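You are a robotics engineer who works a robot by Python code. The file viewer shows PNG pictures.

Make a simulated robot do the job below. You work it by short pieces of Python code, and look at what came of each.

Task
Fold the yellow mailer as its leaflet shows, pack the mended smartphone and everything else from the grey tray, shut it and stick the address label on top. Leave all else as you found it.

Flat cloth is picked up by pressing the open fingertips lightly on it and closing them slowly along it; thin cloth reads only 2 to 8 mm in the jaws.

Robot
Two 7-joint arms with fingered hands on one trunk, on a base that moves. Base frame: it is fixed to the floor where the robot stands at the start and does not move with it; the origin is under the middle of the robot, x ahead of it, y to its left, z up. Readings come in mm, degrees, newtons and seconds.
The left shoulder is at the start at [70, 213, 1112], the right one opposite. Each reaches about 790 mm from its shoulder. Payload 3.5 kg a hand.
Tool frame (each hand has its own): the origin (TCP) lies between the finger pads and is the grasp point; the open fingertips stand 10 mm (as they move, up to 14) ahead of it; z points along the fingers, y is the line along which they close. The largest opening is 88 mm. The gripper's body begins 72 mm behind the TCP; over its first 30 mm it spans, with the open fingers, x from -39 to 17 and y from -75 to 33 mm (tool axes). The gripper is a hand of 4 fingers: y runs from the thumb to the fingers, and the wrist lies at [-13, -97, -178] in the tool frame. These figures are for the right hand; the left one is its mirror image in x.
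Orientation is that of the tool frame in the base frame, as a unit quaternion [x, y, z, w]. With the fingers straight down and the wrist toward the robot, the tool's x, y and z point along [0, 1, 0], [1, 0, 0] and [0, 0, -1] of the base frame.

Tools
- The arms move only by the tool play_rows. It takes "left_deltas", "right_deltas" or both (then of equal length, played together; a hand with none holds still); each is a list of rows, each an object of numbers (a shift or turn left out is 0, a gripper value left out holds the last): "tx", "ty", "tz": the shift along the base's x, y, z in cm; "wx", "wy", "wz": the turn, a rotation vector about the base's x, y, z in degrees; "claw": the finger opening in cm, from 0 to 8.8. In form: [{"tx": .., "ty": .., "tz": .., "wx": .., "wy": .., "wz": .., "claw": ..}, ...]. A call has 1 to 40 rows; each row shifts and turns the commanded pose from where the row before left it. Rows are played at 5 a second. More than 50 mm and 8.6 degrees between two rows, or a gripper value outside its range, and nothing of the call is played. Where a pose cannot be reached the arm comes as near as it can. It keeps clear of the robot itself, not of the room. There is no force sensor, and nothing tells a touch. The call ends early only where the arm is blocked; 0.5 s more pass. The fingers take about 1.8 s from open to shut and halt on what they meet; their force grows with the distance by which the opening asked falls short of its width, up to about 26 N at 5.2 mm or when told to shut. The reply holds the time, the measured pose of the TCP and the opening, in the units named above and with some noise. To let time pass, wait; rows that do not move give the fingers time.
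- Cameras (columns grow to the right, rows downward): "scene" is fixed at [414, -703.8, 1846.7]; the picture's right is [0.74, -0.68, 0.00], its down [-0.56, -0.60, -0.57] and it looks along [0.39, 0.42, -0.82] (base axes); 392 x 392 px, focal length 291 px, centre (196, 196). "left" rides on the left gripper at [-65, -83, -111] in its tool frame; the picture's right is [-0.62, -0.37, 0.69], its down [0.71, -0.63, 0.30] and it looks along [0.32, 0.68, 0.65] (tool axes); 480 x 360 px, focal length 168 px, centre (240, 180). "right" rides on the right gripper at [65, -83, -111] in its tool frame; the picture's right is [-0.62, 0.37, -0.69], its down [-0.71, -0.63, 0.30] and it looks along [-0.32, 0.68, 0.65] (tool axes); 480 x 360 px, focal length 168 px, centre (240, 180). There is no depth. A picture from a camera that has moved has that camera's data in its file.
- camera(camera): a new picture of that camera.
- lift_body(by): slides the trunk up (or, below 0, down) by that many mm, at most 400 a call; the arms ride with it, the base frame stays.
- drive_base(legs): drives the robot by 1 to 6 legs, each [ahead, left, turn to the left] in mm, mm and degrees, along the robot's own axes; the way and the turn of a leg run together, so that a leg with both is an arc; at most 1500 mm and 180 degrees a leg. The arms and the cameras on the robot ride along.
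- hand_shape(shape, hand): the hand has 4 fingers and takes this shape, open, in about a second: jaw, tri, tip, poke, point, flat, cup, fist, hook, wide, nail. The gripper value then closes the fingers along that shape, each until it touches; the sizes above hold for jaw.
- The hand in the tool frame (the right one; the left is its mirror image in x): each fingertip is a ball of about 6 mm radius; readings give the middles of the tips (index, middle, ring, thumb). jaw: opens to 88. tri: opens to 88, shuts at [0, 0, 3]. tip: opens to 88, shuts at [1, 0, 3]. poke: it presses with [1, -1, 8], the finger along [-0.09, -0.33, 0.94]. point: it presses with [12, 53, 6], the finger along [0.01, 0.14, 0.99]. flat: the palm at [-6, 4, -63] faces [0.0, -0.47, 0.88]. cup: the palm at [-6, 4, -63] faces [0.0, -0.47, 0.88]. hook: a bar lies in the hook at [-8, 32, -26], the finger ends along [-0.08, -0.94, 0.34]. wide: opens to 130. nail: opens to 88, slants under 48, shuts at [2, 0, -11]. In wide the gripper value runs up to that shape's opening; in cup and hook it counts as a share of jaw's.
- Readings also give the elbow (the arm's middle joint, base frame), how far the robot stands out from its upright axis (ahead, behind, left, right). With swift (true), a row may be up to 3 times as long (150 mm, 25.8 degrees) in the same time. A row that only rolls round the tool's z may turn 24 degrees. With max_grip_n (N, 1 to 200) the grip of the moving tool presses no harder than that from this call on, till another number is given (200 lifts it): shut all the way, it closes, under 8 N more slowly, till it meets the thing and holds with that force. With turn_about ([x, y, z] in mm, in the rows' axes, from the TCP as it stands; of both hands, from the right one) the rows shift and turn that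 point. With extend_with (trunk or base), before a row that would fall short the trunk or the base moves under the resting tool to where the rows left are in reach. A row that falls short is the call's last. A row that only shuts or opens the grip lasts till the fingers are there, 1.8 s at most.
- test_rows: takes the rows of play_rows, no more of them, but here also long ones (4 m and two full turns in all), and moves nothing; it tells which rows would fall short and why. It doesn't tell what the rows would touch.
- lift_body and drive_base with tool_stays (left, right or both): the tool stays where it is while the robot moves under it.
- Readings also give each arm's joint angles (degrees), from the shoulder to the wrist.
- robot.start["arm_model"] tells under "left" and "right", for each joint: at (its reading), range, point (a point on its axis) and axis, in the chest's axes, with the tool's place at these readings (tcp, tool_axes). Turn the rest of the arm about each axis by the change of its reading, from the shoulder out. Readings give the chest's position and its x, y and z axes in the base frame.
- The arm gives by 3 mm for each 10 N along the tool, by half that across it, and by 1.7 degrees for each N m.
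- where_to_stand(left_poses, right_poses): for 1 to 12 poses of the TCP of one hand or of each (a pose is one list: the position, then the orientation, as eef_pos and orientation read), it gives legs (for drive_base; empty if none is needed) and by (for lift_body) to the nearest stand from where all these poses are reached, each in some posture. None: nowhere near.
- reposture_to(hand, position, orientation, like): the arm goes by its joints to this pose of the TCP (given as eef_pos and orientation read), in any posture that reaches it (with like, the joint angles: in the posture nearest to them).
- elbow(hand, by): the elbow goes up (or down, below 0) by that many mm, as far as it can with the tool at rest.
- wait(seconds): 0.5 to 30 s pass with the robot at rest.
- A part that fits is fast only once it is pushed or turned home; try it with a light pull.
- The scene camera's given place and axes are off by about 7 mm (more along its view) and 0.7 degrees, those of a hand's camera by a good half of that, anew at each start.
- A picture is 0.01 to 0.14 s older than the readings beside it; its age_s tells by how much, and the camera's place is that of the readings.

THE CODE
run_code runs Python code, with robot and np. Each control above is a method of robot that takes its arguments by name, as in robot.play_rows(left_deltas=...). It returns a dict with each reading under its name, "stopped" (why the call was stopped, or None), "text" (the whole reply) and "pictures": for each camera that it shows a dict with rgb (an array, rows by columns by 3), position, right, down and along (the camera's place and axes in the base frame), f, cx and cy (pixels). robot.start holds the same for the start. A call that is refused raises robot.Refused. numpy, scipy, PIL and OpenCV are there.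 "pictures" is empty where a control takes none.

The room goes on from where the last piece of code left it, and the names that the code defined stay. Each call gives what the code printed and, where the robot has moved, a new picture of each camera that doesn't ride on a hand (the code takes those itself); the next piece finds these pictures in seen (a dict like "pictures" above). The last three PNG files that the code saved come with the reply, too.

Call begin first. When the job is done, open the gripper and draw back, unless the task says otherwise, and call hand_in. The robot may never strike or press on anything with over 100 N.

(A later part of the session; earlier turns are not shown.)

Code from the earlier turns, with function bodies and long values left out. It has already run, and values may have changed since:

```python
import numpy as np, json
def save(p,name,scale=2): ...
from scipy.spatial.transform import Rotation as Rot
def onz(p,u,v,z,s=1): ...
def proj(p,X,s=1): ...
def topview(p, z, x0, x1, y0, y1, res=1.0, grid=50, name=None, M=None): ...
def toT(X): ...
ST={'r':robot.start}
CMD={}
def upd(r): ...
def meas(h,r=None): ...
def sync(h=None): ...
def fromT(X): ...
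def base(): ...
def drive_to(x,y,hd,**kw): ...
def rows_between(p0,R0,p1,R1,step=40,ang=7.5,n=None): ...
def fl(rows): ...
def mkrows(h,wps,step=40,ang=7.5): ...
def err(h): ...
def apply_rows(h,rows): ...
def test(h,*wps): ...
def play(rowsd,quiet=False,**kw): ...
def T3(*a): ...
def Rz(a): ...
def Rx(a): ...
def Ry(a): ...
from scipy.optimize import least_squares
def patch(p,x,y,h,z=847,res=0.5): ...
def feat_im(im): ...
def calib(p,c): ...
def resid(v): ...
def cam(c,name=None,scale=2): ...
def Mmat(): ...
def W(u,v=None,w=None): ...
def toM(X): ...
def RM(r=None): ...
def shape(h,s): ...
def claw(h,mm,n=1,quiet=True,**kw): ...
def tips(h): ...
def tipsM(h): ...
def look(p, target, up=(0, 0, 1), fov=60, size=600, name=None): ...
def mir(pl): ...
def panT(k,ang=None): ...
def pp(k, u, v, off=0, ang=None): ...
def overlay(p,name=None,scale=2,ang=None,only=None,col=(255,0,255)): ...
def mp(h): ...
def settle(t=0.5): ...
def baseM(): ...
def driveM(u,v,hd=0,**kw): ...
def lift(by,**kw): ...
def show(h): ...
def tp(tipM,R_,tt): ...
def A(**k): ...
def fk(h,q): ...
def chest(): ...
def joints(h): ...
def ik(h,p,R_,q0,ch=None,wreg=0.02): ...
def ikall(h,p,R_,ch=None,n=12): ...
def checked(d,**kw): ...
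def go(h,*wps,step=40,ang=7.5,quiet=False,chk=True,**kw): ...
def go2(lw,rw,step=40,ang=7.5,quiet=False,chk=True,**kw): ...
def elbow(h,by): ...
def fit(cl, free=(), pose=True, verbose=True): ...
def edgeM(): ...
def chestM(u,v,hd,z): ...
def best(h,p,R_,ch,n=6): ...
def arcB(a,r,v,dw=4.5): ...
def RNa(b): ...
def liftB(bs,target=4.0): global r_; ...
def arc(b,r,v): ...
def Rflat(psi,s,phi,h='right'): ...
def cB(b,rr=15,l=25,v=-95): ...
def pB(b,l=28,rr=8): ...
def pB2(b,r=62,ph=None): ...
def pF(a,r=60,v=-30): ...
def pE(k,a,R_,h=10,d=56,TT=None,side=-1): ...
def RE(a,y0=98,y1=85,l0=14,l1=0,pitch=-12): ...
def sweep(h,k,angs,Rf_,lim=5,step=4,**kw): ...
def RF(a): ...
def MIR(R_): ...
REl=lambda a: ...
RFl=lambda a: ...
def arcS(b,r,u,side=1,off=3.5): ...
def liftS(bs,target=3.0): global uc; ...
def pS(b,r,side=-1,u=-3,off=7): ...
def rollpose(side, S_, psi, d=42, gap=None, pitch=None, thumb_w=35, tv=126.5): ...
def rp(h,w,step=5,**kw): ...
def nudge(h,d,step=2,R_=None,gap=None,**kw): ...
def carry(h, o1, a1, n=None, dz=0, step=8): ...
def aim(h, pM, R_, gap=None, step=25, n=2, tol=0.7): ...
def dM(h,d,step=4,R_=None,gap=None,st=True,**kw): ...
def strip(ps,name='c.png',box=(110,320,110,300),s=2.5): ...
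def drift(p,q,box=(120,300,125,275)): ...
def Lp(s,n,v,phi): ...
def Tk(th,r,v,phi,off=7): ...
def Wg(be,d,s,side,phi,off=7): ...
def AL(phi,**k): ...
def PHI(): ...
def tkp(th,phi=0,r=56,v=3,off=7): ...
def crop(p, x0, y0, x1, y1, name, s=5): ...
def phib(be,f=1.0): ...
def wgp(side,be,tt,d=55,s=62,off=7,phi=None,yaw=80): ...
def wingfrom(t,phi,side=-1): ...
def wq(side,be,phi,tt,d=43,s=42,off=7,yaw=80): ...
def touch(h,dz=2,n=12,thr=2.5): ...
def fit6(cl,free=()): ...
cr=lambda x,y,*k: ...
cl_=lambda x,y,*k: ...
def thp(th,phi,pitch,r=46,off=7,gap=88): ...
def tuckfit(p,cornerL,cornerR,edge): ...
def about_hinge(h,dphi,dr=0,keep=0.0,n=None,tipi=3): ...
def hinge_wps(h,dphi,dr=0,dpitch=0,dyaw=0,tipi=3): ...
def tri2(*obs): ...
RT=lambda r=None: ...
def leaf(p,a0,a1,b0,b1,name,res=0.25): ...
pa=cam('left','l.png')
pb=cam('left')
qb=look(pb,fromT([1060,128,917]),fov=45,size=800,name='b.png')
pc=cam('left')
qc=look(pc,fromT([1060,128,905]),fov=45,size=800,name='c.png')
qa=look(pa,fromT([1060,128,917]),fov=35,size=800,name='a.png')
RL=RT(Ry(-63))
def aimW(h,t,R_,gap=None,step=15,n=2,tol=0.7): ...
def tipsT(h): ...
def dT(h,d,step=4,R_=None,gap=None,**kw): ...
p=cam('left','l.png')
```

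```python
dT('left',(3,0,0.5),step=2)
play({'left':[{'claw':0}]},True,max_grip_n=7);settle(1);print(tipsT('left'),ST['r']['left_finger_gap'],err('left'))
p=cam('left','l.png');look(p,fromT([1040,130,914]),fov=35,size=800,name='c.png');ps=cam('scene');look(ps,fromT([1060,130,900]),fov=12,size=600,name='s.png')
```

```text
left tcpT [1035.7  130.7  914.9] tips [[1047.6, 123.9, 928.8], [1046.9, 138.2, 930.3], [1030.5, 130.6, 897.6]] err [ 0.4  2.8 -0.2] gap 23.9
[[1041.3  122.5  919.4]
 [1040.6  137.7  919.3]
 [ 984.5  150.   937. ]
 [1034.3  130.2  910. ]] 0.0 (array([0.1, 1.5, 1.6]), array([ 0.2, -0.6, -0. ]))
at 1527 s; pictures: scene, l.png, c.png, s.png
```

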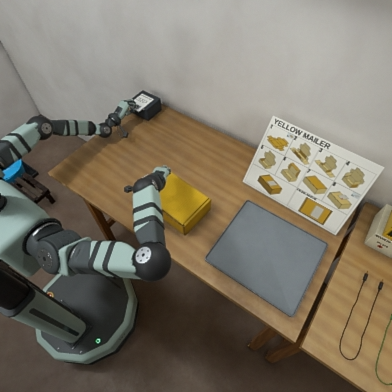

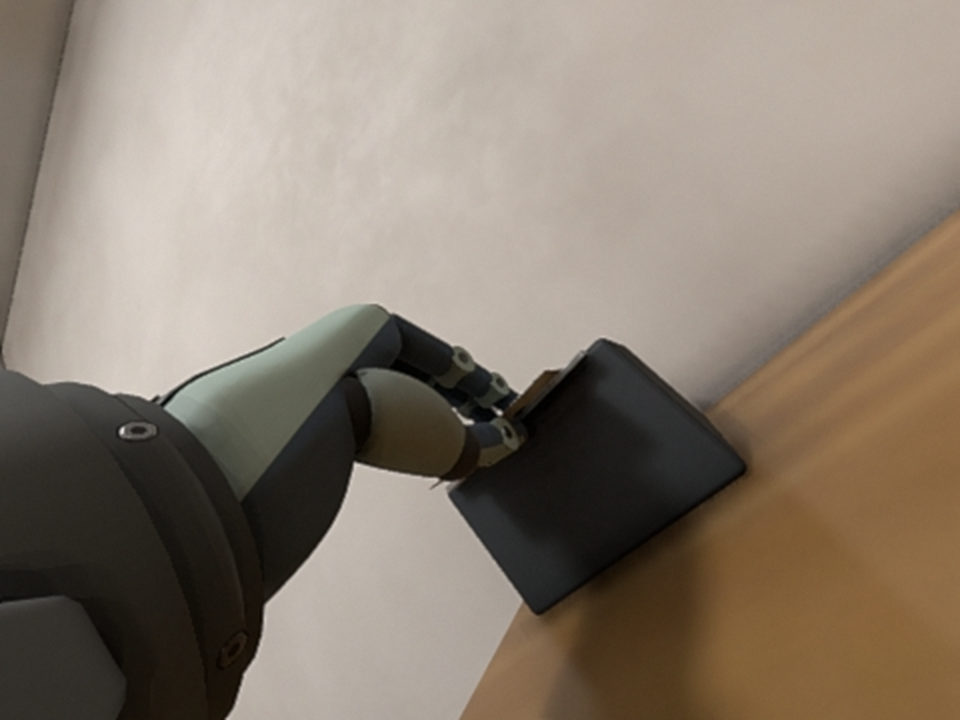

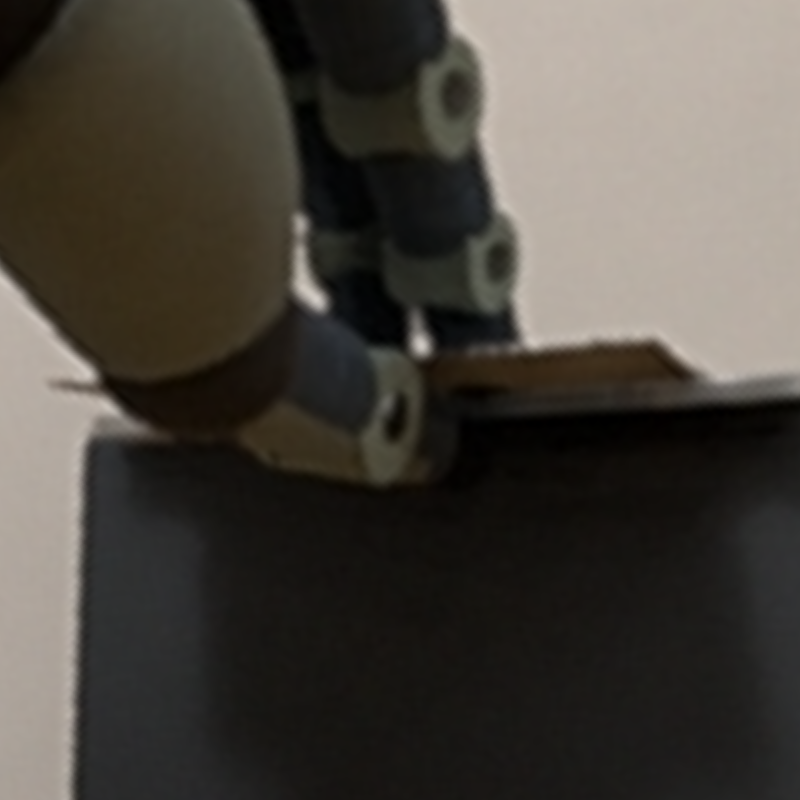

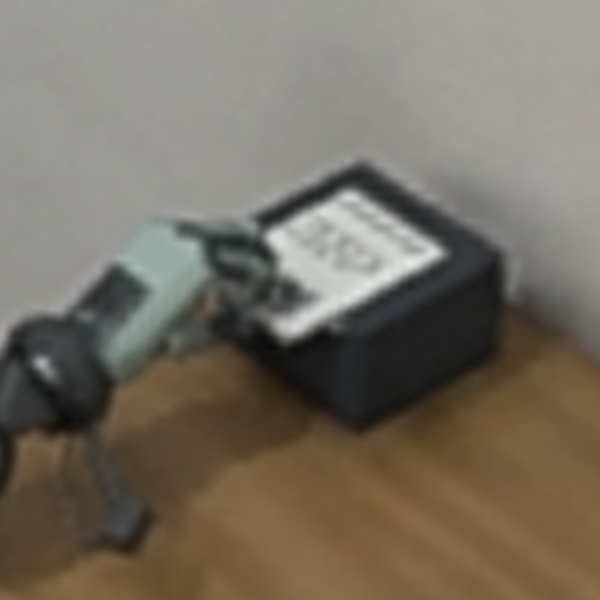

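```python
import inspect
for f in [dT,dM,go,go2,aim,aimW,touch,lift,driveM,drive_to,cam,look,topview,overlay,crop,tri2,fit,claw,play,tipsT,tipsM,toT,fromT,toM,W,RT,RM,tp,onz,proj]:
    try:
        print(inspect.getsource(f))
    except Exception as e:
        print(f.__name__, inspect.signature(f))
```

```text
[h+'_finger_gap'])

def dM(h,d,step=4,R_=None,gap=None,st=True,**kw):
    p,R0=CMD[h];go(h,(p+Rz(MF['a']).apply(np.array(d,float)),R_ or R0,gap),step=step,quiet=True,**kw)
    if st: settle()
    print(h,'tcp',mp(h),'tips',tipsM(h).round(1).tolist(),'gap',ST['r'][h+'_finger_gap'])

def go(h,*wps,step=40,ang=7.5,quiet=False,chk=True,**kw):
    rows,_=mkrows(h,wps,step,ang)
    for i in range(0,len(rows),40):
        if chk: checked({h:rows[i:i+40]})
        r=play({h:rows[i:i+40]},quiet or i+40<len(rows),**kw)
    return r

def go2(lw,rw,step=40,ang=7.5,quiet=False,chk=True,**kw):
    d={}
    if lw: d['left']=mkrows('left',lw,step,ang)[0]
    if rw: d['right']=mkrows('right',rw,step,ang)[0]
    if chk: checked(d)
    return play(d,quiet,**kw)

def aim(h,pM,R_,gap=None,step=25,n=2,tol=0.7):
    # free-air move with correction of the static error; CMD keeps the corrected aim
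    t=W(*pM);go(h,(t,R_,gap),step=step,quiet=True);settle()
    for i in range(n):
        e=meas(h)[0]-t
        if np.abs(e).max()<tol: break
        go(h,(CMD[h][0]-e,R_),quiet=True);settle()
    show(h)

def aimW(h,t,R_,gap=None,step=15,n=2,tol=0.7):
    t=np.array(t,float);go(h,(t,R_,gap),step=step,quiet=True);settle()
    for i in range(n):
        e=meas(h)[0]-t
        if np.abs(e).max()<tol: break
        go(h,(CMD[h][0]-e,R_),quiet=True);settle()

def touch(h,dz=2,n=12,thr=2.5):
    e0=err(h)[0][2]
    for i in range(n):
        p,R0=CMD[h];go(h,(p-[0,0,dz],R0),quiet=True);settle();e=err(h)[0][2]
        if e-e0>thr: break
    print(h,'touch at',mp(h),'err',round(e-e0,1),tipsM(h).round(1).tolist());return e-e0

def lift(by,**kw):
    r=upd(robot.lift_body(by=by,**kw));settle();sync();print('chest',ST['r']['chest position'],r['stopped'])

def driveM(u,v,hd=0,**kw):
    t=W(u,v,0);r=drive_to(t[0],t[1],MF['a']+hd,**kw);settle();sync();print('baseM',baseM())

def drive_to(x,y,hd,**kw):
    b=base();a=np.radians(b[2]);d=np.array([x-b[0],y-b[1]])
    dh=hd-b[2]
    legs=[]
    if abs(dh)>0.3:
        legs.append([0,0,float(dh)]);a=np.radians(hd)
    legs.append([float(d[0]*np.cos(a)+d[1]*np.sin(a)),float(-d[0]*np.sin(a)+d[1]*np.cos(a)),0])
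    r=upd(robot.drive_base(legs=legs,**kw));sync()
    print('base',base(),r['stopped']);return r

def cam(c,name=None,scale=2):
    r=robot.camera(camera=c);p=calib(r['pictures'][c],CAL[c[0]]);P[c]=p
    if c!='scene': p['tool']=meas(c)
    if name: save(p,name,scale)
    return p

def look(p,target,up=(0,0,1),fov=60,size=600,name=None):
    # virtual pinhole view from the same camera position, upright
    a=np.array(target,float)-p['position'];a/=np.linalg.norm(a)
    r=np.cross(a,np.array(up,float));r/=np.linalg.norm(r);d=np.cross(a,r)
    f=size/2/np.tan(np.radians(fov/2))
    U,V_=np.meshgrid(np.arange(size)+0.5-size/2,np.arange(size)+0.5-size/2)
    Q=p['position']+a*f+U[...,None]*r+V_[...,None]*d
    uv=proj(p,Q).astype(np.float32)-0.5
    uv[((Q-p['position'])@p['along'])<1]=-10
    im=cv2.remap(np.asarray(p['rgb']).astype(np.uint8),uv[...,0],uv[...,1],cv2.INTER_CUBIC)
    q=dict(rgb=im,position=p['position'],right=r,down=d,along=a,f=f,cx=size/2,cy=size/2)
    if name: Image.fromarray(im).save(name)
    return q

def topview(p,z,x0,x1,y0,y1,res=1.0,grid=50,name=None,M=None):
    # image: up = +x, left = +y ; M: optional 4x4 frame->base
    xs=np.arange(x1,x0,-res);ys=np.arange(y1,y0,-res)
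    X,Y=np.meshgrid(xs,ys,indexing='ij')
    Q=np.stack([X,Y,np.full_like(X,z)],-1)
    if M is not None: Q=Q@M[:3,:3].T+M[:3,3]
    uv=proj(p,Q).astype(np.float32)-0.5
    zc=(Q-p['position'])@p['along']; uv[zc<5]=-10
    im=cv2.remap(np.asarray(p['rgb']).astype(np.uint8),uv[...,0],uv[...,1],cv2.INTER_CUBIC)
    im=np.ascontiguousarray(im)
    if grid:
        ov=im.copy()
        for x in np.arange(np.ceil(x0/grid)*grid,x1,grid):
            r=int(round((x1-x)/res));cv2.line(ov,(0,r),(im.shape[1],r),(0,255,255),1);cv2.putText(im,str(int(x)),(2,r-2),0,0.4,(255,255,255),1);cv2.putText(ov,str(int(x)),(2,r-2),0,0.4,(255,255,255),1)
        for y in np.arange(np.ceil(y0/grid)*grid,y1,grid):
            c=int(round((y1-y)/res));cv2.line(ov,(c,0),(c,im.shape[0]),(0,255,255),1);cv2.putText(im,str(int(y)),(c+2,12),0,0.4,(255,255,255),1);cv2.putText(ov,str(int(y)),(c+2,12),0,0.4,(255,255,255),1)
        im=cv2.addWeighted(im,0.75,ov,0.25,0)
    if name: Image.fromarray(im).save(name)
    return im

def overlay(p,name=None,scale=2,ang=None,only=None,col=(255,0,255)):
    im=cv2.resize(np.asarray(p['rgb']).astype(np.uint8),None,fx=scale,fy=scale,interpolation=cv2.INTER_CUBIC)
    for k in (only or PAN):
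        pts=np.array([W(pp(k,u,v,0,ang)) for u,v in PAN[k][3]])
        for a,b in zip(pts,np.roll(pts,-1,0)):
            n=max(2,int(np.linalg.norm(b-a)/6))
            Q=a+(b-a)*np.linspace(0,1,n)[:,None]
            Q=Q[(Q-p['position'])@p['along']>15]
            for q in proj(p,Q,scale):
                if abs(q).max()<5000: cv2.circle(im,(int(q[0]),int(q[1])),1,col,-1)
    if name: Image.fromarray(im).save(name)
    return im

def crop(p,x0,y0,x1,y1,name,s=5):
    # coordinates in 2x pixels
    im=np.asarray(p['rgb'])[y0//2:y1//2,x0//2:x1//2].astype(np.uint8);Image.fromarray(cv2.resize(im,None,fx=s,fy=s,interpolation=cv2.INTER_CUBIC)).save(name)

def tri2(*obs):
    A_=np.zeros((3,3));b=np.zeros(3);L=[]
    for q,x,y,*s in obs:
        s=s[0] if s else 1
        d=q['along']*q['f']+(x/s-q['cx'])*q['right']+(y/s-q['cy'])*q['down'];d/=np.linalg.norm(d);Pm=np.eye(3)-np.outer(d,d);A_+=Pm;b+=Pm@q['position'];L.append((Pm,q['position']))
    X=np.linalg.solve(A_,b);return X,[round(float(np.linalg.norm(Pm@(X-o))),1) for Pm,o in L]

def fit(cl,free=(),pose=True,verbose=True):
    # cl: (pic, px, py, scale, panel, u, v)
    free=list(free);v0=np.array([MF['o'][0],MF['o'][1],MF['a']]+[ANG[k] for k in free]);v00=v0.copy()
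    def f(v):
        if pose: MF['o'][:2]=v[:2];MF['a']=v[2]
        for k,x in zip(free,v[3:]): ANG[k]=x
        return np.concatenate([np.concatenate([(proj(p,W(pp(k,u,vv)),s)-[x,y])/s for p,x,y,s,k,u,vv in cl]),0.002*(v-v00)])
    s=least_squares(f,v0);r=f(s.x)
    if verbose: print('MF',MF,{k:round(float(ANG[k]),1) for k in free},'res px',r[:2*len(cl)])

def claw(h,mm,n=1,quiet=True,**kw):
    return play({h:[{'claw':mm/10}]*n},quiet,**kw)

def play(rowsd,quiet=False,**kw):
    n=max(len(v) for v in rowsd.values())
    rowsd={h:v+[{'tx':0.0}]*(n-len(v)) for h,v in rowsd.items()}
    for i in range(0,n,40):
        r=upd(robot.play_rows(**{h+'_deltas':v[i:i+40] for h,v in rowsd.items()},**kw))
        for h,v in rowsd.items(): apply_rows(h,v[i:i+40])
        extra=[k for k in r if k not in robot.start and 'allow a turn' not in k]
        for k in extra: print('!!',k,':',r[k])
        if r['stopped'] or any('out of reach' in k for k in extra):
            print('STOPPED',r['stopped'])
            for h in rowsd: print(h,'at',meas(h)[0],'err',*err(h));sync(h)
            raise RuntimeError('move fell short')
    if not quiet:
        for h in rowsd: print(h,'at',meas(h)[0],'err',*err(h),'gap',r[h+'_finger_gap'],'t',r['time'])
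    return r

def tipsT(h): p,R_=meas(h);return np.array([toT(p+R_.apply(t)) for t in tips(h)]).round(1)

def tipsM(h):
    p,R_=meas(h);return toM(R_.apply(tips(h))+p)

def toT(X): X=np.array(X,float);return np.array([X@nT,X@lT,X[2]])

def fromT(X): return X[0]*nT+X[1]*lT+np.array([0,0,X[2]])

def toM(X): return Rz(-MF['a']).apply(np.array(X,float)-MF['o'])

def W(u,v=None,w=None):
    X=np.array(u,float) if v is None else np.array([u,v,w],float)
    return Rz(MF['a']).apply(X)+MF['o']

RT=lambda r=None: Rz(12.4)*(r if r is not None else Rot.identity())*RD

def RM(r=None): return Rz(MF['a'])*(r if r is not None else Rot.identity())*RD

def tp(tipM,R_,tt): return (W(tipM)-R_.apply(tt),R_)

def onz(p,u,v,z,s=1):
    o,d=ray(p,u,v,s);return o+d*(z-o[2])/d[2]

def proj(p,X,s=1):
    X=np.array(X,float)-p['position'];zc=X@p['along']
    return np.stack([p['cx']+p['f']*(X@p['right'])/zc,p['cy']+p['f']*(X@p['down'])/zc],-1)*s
at 1527 s; pictures: none, as the robot has not moved
```

```python
pl=cam('left','l0.png'); ps=cam('scene','s0.png')
show()
print(tipsT('left'))
```

```text
Traceback (most recent call last):
  File "code219", line 2, in <module>
    show()
    ~~~~^^
TypeError: show() missing 1 required positional argument: 'h'
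at 1527 s; pictures: l0.png, s0.png
```

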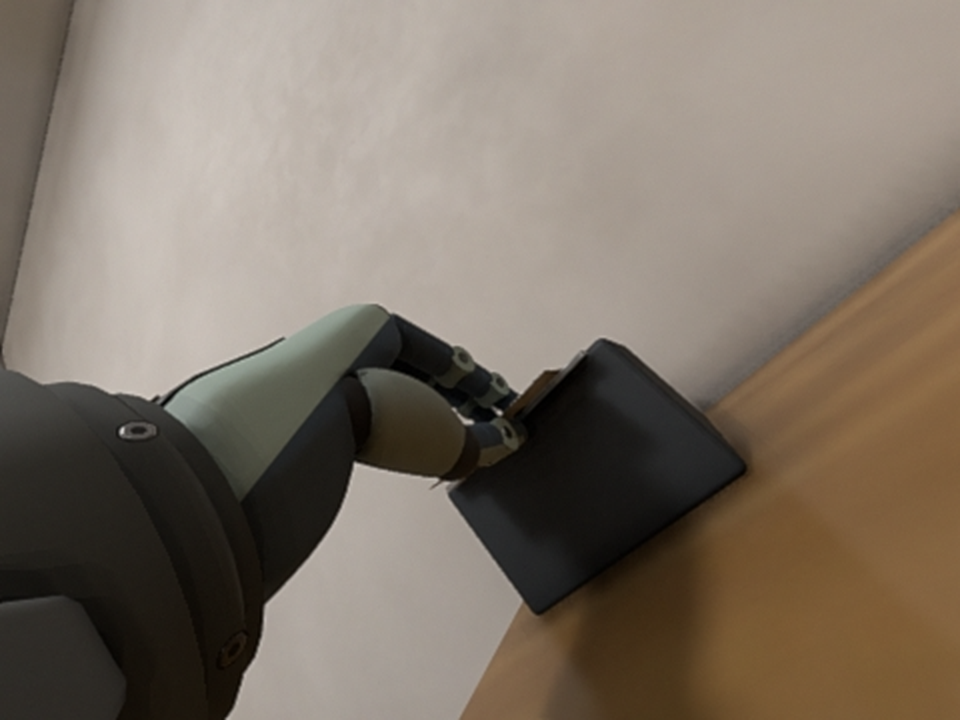

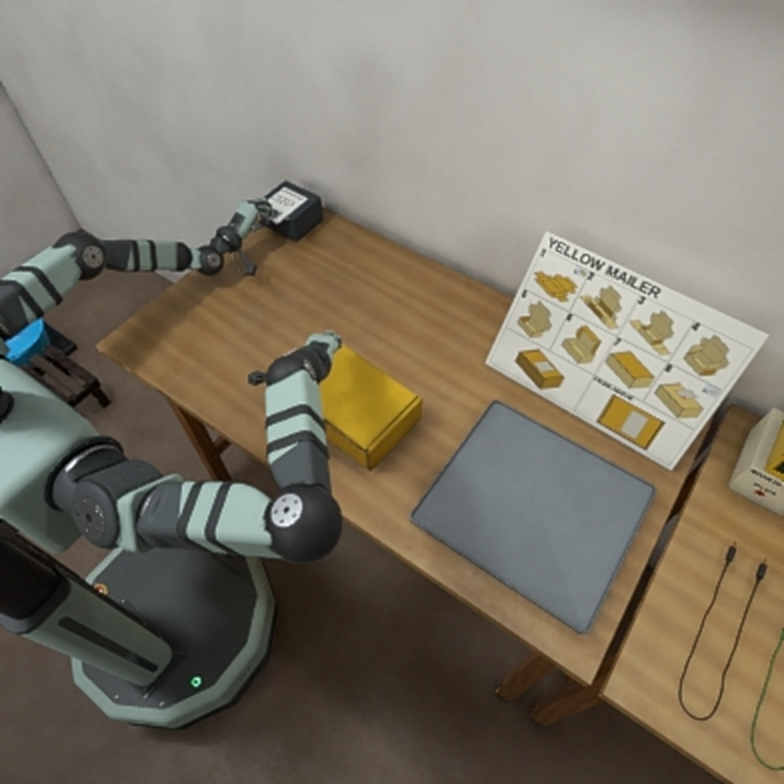

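```python
show('left');show('right')
print(tipsT('left'), ST['r']['left_finger_gap'])
crop(pl,400,280,660,540,'c1.png',6)
crop(ps,200,150,360,290,'c2.png',10)
```

```text
left tcpM [261.5 503.7  75.7] cmdM [261.2 502.3  74.1] tipsM [[268.3, 497.3, 78.4], [266.1, 512.4, 78.3], [209.1, 519.4, 96.0], [260.5, 504.4, 69.0]]
right tcpM [-21.8  50.  128.4] cmdM [-21.7  50.3 128.5] tipsM [[17.8, 78.6, 135.0], [26.1, 67.0, 134.3], [32.5, 55.5, 137.2], [-64.0, 25.5, 119.2]]
[[1041.3  122.5  919.4]
 [1040.6  137.7  919.3]
 [ 984.5  150.   937. ]
 [1034.3  130.2  910. ]] 0.0
at 1527 s; pictures: c1.png, c2.png
```

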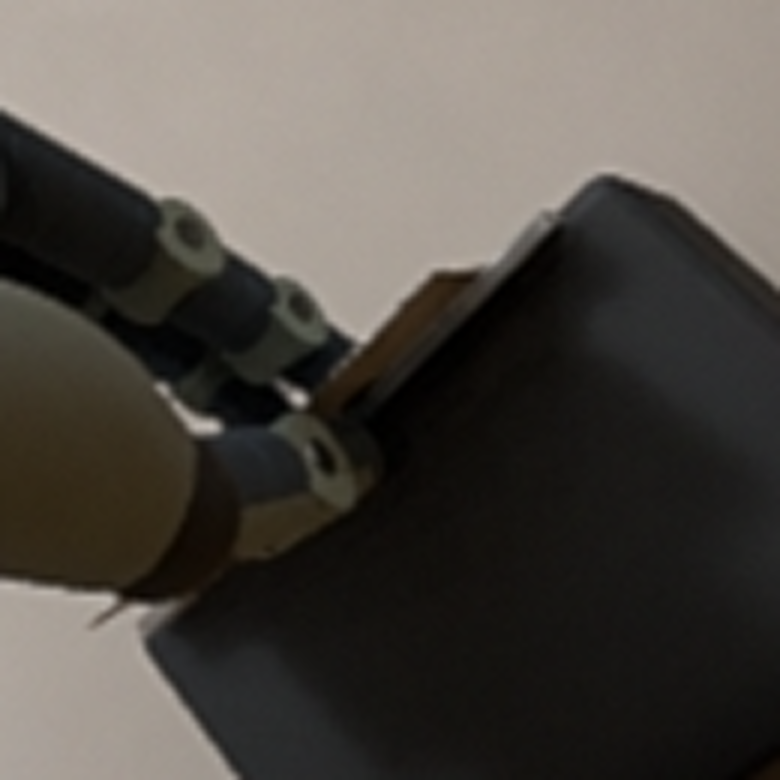

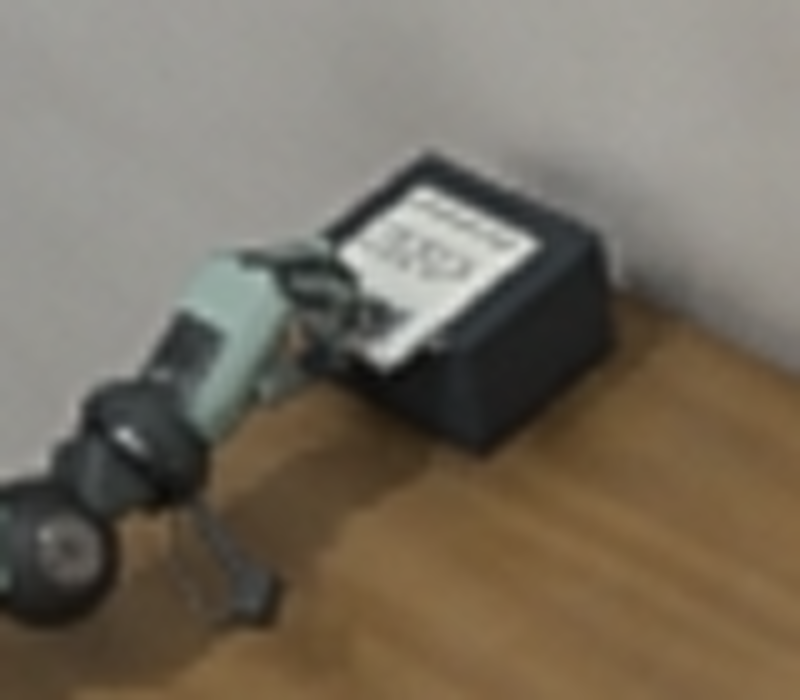

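```python
dT('left',(-2,0,4),step=2)
pl=cam('left');crop(pl,400,280,660,540,'c1.png',6)
dT('left',(-4,0,4),step=2)
pl=cam('left');crop(pl,400,280,660,540,'c2.png',6)
ps=cam('scene');crop(ps,200,150,360,290,'c3.png',10)
```

```text
left tcpT [1032.7  129.1  918.3] tips [[1037.6, 121.7, 920.4], [1038.1, 137.1, 920.7], [1031.8, 129.8, 911.6]] err [-0.3  0.9 -0.8] gap 0.0
left tcpT [1028.5  129.7  922.9] tips [[1033.4, 122.3, 925.0], [1033.2, 137.8, 925.4], [1027.6, 130.4, 916.2]] err [-0.6  1.5 -0.2] gap 0.0
at 1530 s; pictures: scene, c1.png, c2.png, c3.png
```

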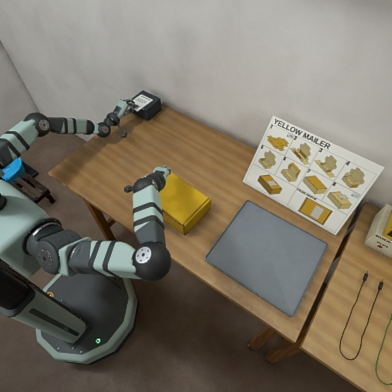

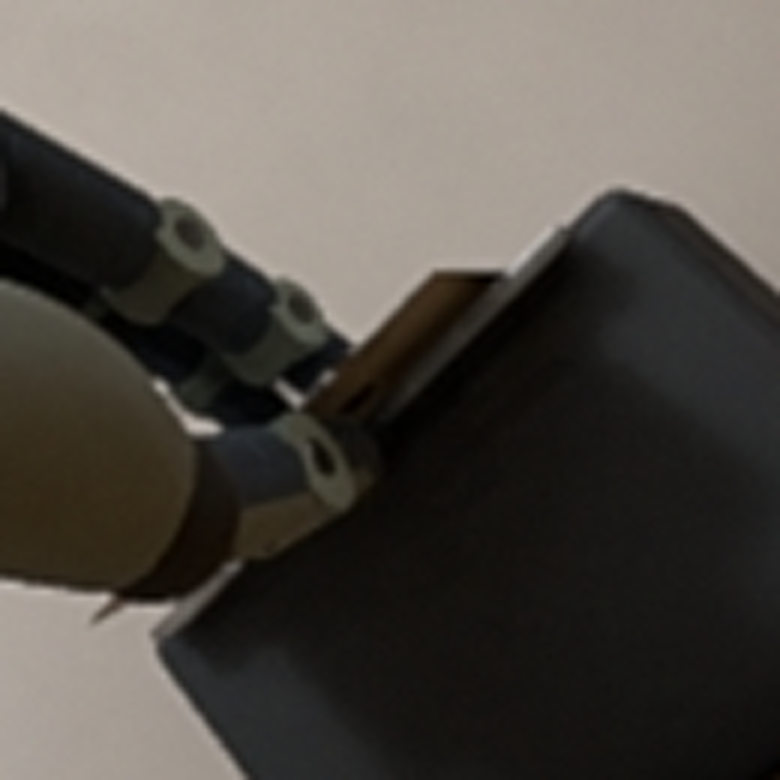

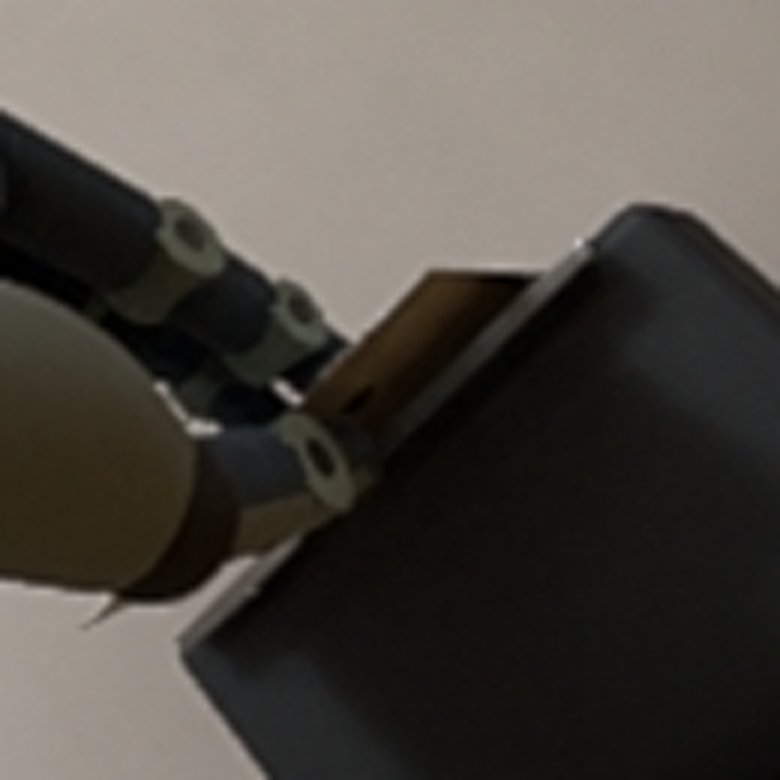

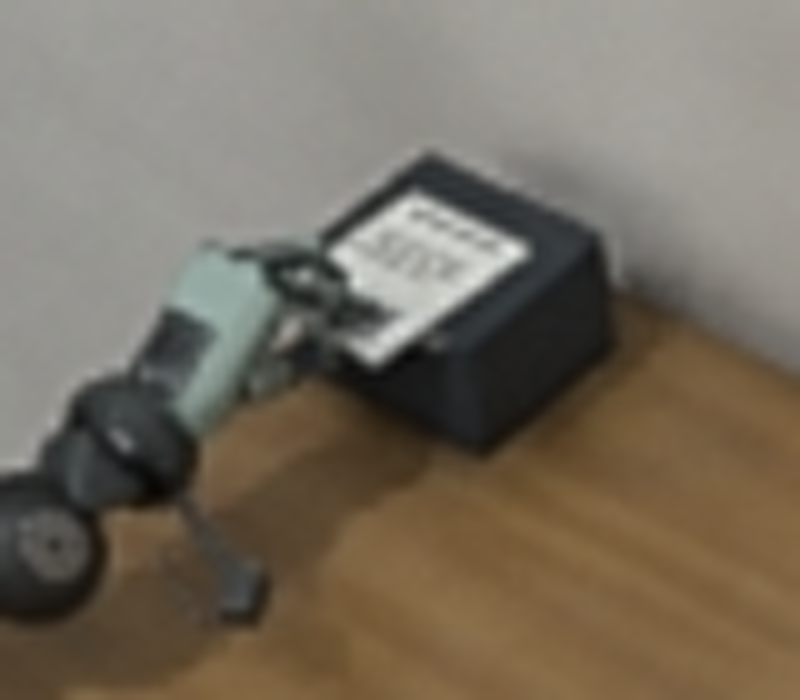

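```python
dT('left',(-6,0,16),step=4)
pl=cam('left');crop(pl,400,280,660,540,'c1.png',6)
dT('left',(-6,0,24),step=4)
pl=cam('left');crop(pl,400,280,660,540,'c2.png',6)
ps=cam('scene');crop(ps,200,150,360,290,'c3.png',10)
```

```text
left tcpT [1022.7  131.2  939.6] tips [[1027.5, 123.6, 940.0], [1027.4, 139.3, 942.0], [1021.6, 131.8, 933.6]] err [-0.7  3.1  0.5] gap 0.0
left tcpT [1017.2  128.8  962.5] tips [[1021.6, 121.9, 963.6], [1022.0, 136.3, 965.2], [1014.9, 128.2, 956.9]] err [ 0.3  0.7 -0.6] gap 0.3
at 1534 s; pictures: scene, c1.png, c2.png, c3.png
```

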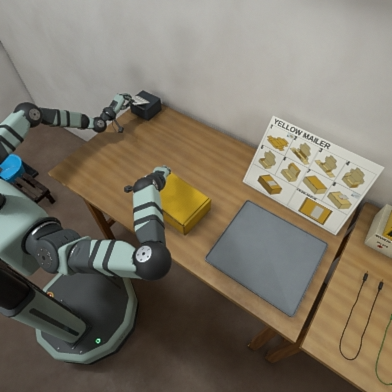

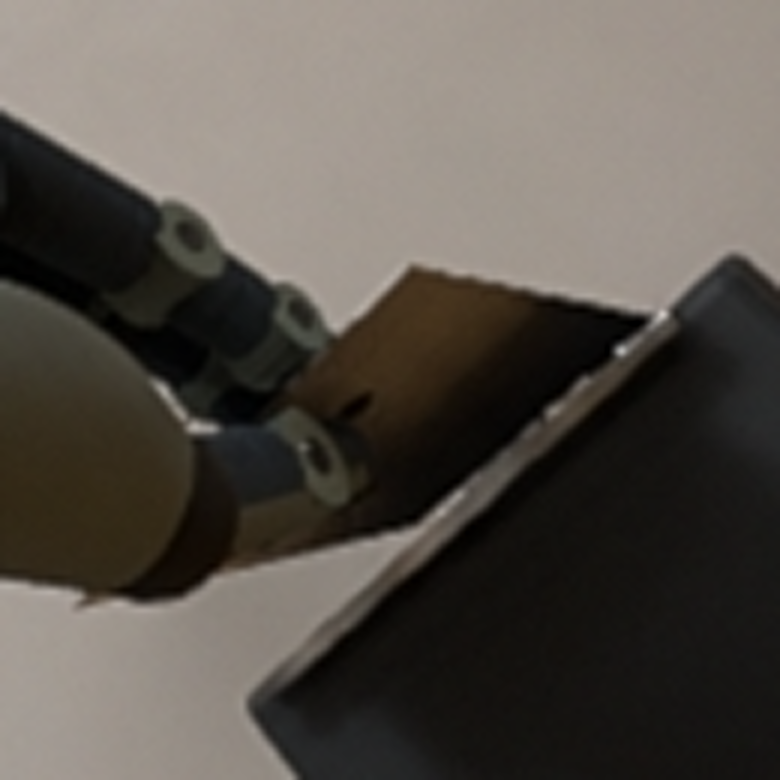

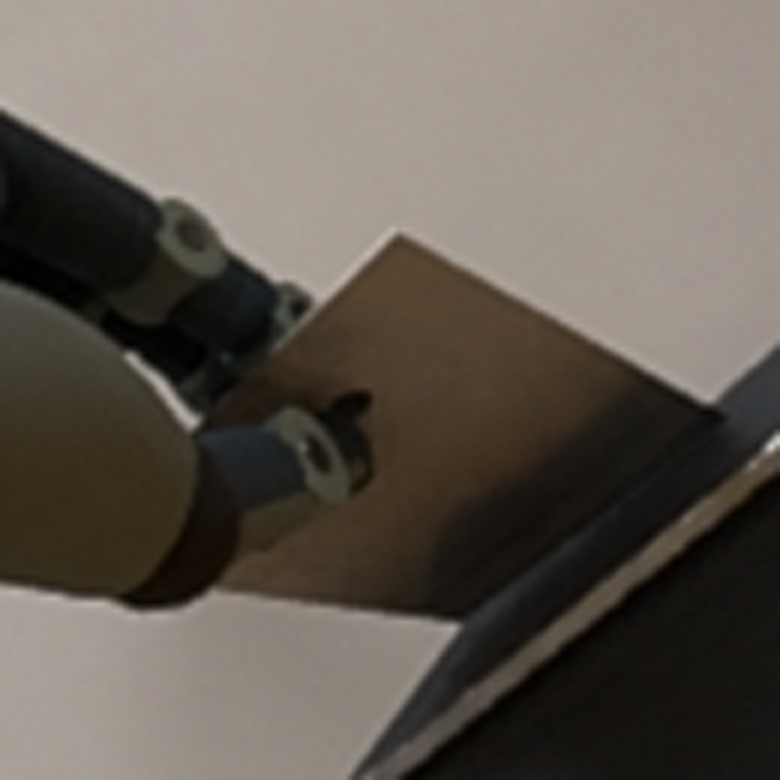

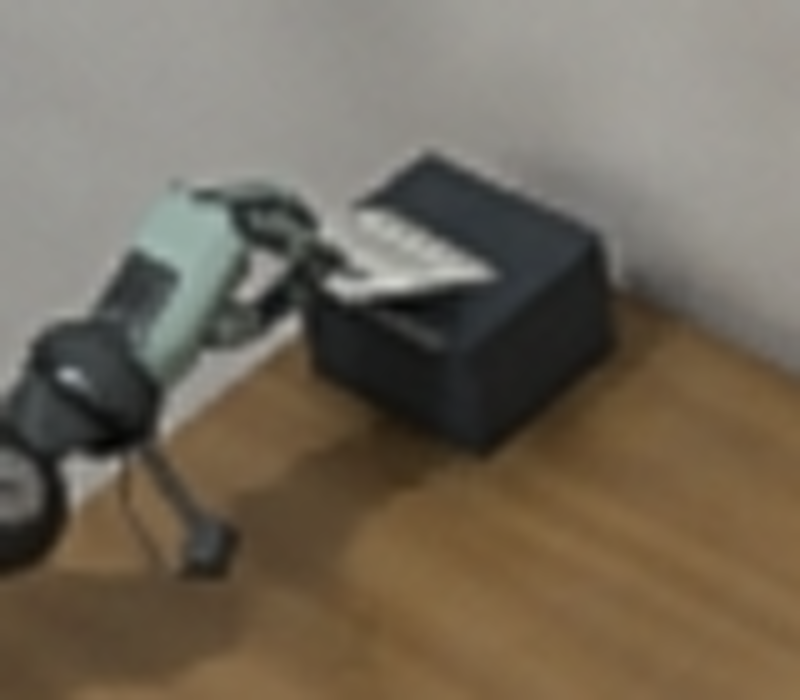

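```python
dT('left',(0,0,16),step=4)
pl1=cam('left');crop(pl1,400,280,660,540,'c1.png',6)
dT('left',(0,0,16),step=4)
pl=cam('left');crop(pl,400,280,660,540,'c2.png',6)
ps=cam('scene');crop(ps,200,150,360,290,'c3.png',10)
```

```text
left tcpT [1016.4  129.1  979.9] tips [[1020.9, 122.2, 981.0], [1021.2, 136.6, 982.6], [1015.3, 129.2, 975.7]] err [-0.5  0.9  0.8] gap 0.4
left tcpT [1015.7  129.3  994.3] tips [[1020.1, 122.4, 995.4], [1020.5, 136.8, 997.0], [1014.5, 129.3, 990.1]] err [-1.3  0.9 -0.8] gap 0.4
at 1537 s; pictures: scene, c1.png, c2.png, c3.png
```

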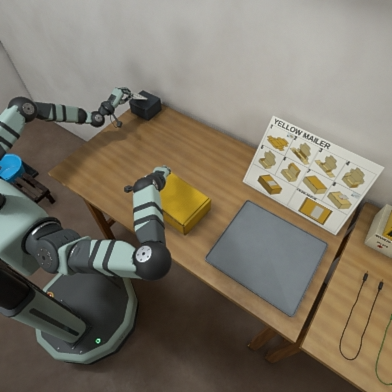

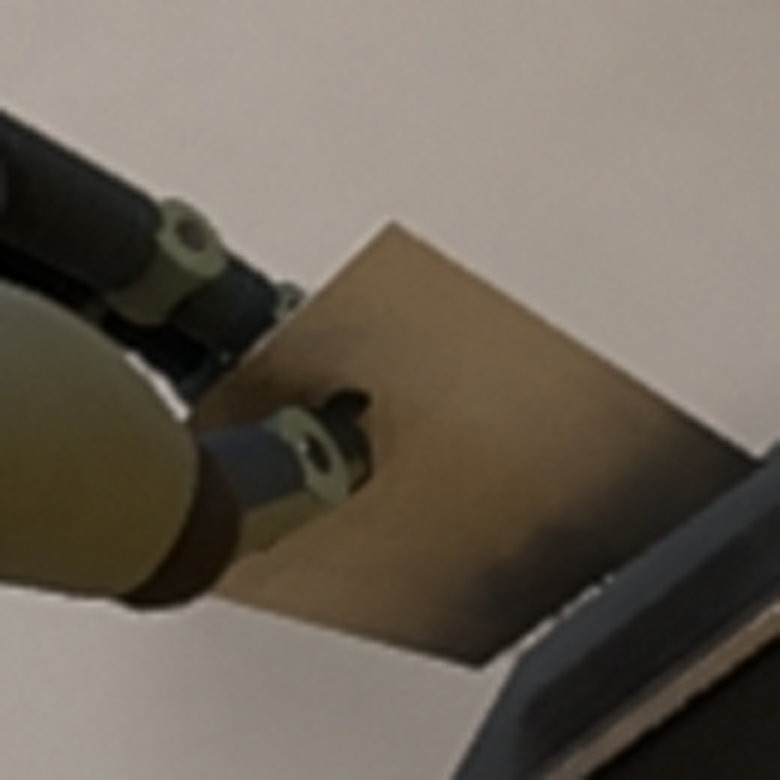

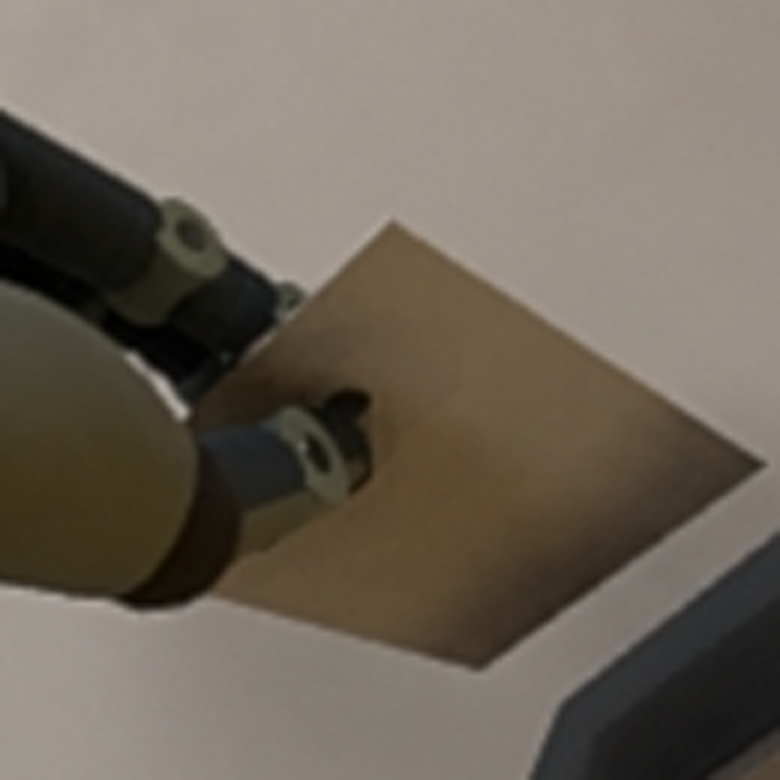

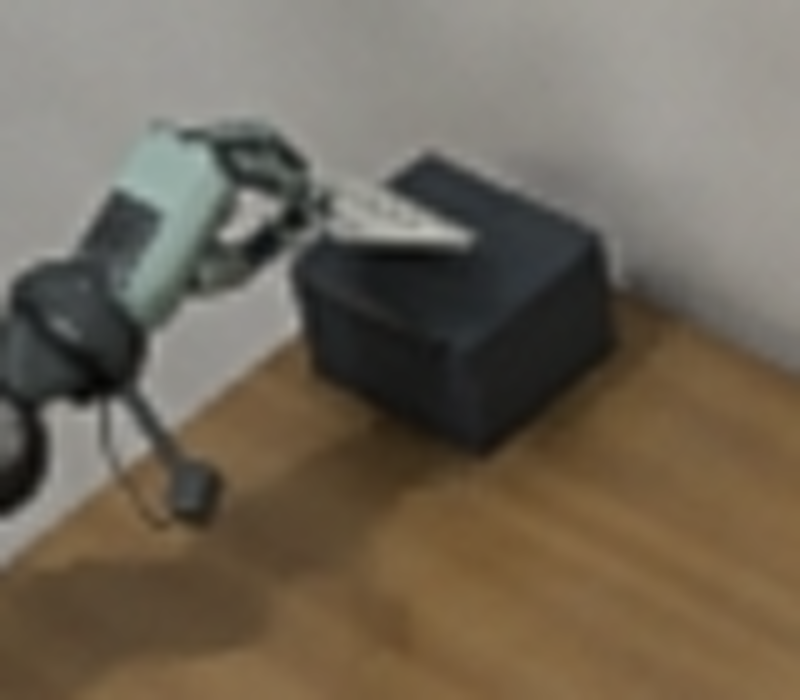

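```python
def fitlab(p,pts,lines,x0,LW=76,LL=116):
    # label frame: x along length (far +), y left, z printed side; origin centre; pose in T-aligned world
    def cor(v,a,b): return v[:3]+Rot.from_rotvec(v[3:6]).apply([a*LL/2,b*LW/2,0])
    def f(v):
        r=[]
        for (a,b),xy in pts: r+=list(proj(p,cor(v,a,b))-xy)
        for (c1,c2),xy in lines:
            q1=proj(p,cor(v,*c1));q2=proj(p,cor(v,*c2));d=(q2-q1)/np.linalg.norm(q2-q1);e=np.array(xy)-q1;r.append(d[0]*e[1]-d[1]*e[0])
        return np.array(r)
    s=least_squares(f,x0);print('res',f(s.x).round(2));return s.x
cc=lambda x,y:np.array([200+x/6,140+y/6])
pts=[((-1,-1),cc(392,220)),((1,-1),cc(766,464)),((1,1),cc(479,670))]
lines=[(((-1,-1),(-1,1)),cc(190,415)),(((1,1),(-1,1)),cc(215,597))]
x0=np.r_[fromT([1050,130,965]),(Rz(12.4)*Ry(35)).as_rotvec()]
v=fitlab(pl,pts,lines,x0)
Rl=Rot.from_rotvec(v[3:]);print(toT(v[:3]),(Rz(-12.4)*Rl).as_euler('ZYX',degrees=True))
for a,b in [(-1,-1),(-1,1),(1,1),(1,-1)]: print(a,b,toT(v[:3]+Rl.apply([a*58,b*38,0])))
p_,R_=meas('left');print('tips in label frame',Rl.inv().apply(R_.apply(tips('left'))+p_-v[:3]).round(1))
LAB_p=R_.inv().apply(v[:3]-p_);LAB_R=R_.inv()*Rl;print(LAB_p,LAB_R.as_matrix().round(3))
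save(pl,'l0.png',2)
```

```text
res [ 0.  -0.  -0.1  0.1  0.1 -0.1 -0.   0.1]
[1052.   131.4  972.7] [ 2.2 33.7  4.2]
-1 -1 [1003.7   91.6 1002.7]
-1 1 [1003.9  167.5 1007.3]
1 1 [1100.3  171.2  942.8]
1 -1 [1100.1   95.3  938.2]
tips in label frame [[-39.4  -7.7   1.5]
 [-39.5   6.8   2.3]
 [-96.5  21.4 -14.2]
 [-40.8  -1.1  -6.4]]
[ 2.2 -2.7 42.2] [[ 0.   1.  -0. ]
 [-0.1  0.1  1. ]
 [ 1.  -0.   0.1]]
at 1537 s; pictures: l0.png
```

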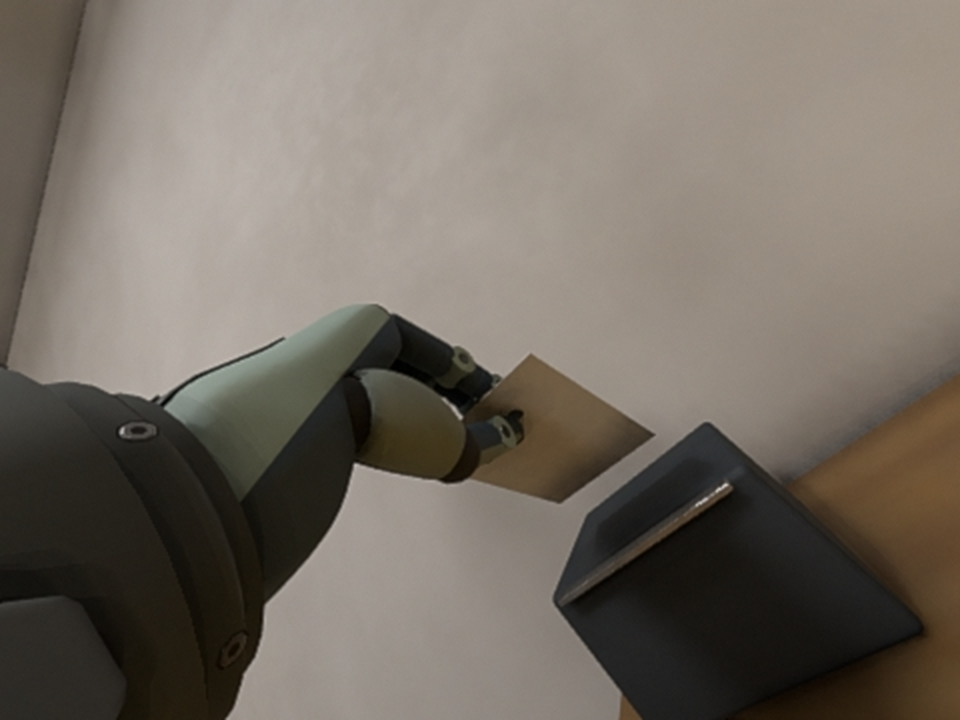

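```python
RL=RT(Ry(-63))
go('right',(fromT([700,-310,1050]),CMD['right'][1]),step=25,quiet=True)
go('left',(fromT([990,130,1030]),RL),(fromT([800,110,1040]),RL),step=15,quiet=True);settle()
show('left');show('right');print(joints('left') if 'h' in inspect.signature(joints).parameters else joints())
pl=cam('left');crop(pl,400,280,660,540,'c1.png',6)
def pose(pM,R_): return list(map(float,W(*pM)))+list(map(float,R_.as_quat()))
for yaw in (50,70,85):
    r=robot.where_to_stand(left_poses=[pose((-40,-19,92),RM(Ry(-63))),pose((-25,-19,150),RM(Ry(-63))),pose((-90,-19,92),RM(Ry(-63)))],right_poses=[pose((50,-19,88),RM(Rz(yaw))),pose((50,-19,150),RM(Rz(yaw)))])
    print(yaw,r['text'][:400])
```

```text
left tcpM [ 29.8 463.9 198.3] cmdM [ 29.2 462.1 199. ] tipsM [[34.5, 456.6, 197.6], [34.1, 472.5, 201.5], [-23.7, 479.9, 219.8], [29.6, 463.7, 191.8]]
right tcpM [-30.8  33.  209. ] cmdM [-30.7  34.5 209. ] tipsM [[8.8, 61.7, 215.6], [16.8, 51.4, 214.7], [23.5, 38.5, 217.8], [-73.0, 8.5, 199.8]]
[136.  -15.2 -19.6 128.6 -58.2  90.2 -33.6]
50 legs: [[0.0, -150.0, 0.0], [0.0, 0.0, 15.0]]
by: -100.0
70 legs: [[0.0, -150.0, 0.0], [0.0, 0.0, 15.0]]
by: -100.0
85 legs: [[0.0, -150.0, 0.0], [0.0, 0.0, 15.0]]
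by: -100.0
at 1542 s; pictures: scene, c1.png
```

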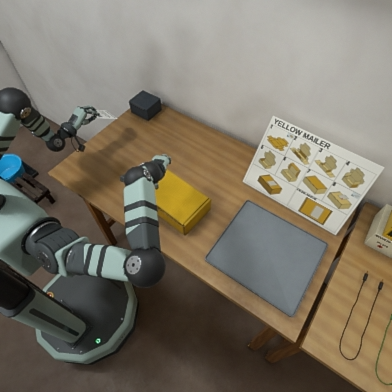

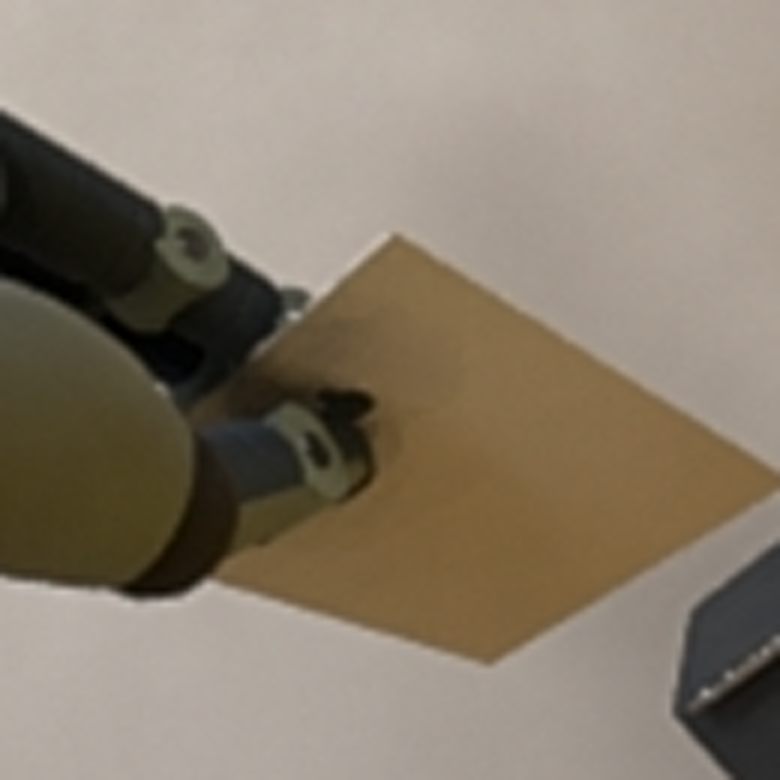

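```python
print(tips('left'),ST['r']['left_finger_gap'])
driveM(-540,-50,0)
show('left');show('right')
print(tips('left'),ST['r']['left_finger_gap'])
pl=cam('left');crop(pl,400,280,700,540,'c1.png',6)
pr=cam('right','r0.png')
```

```text
[[ -7.7   1.2   3.9]
 [  8.2   5.2   3.1]
 [ 20.9  -4.3 -55.9]
 [ -0.2  -5.9   2.8]] 0.0
base [ 253.7 -301.1    6.8] None
baseM (array([-541.6,  -52.8]), np.float64(-0.1764829334745004))
left tcpM [ 23.4 133.1 199.3] cmdM [ 23.4 133.1 199.3] tipsM [[27.1, 124.3, 199.8], [27.6, 141.0, 201.9], [-28.3, 154.2, 220.9], [22.3, 133.2, 193.6]]
right tcpM [ -77.7 -289.2  209.4] cmdM [ -77.7 -289.2  209.4] tipsM [[-35.5, -264.8, 216.2], [-28.6, -275.8, 215.4], [-23.2, -289.2, 218.5], [-122.1, -309.4, 199.9]]
[[ -8.8   2.1   3.1]
 [  7.9   4.2   2.5]
 [ 20.9  -4.3 -55.9]
 [  0.1  -5.6   1.6]] 0.0
at 1546 s; pictures: scene, c1.png, r0.png
```

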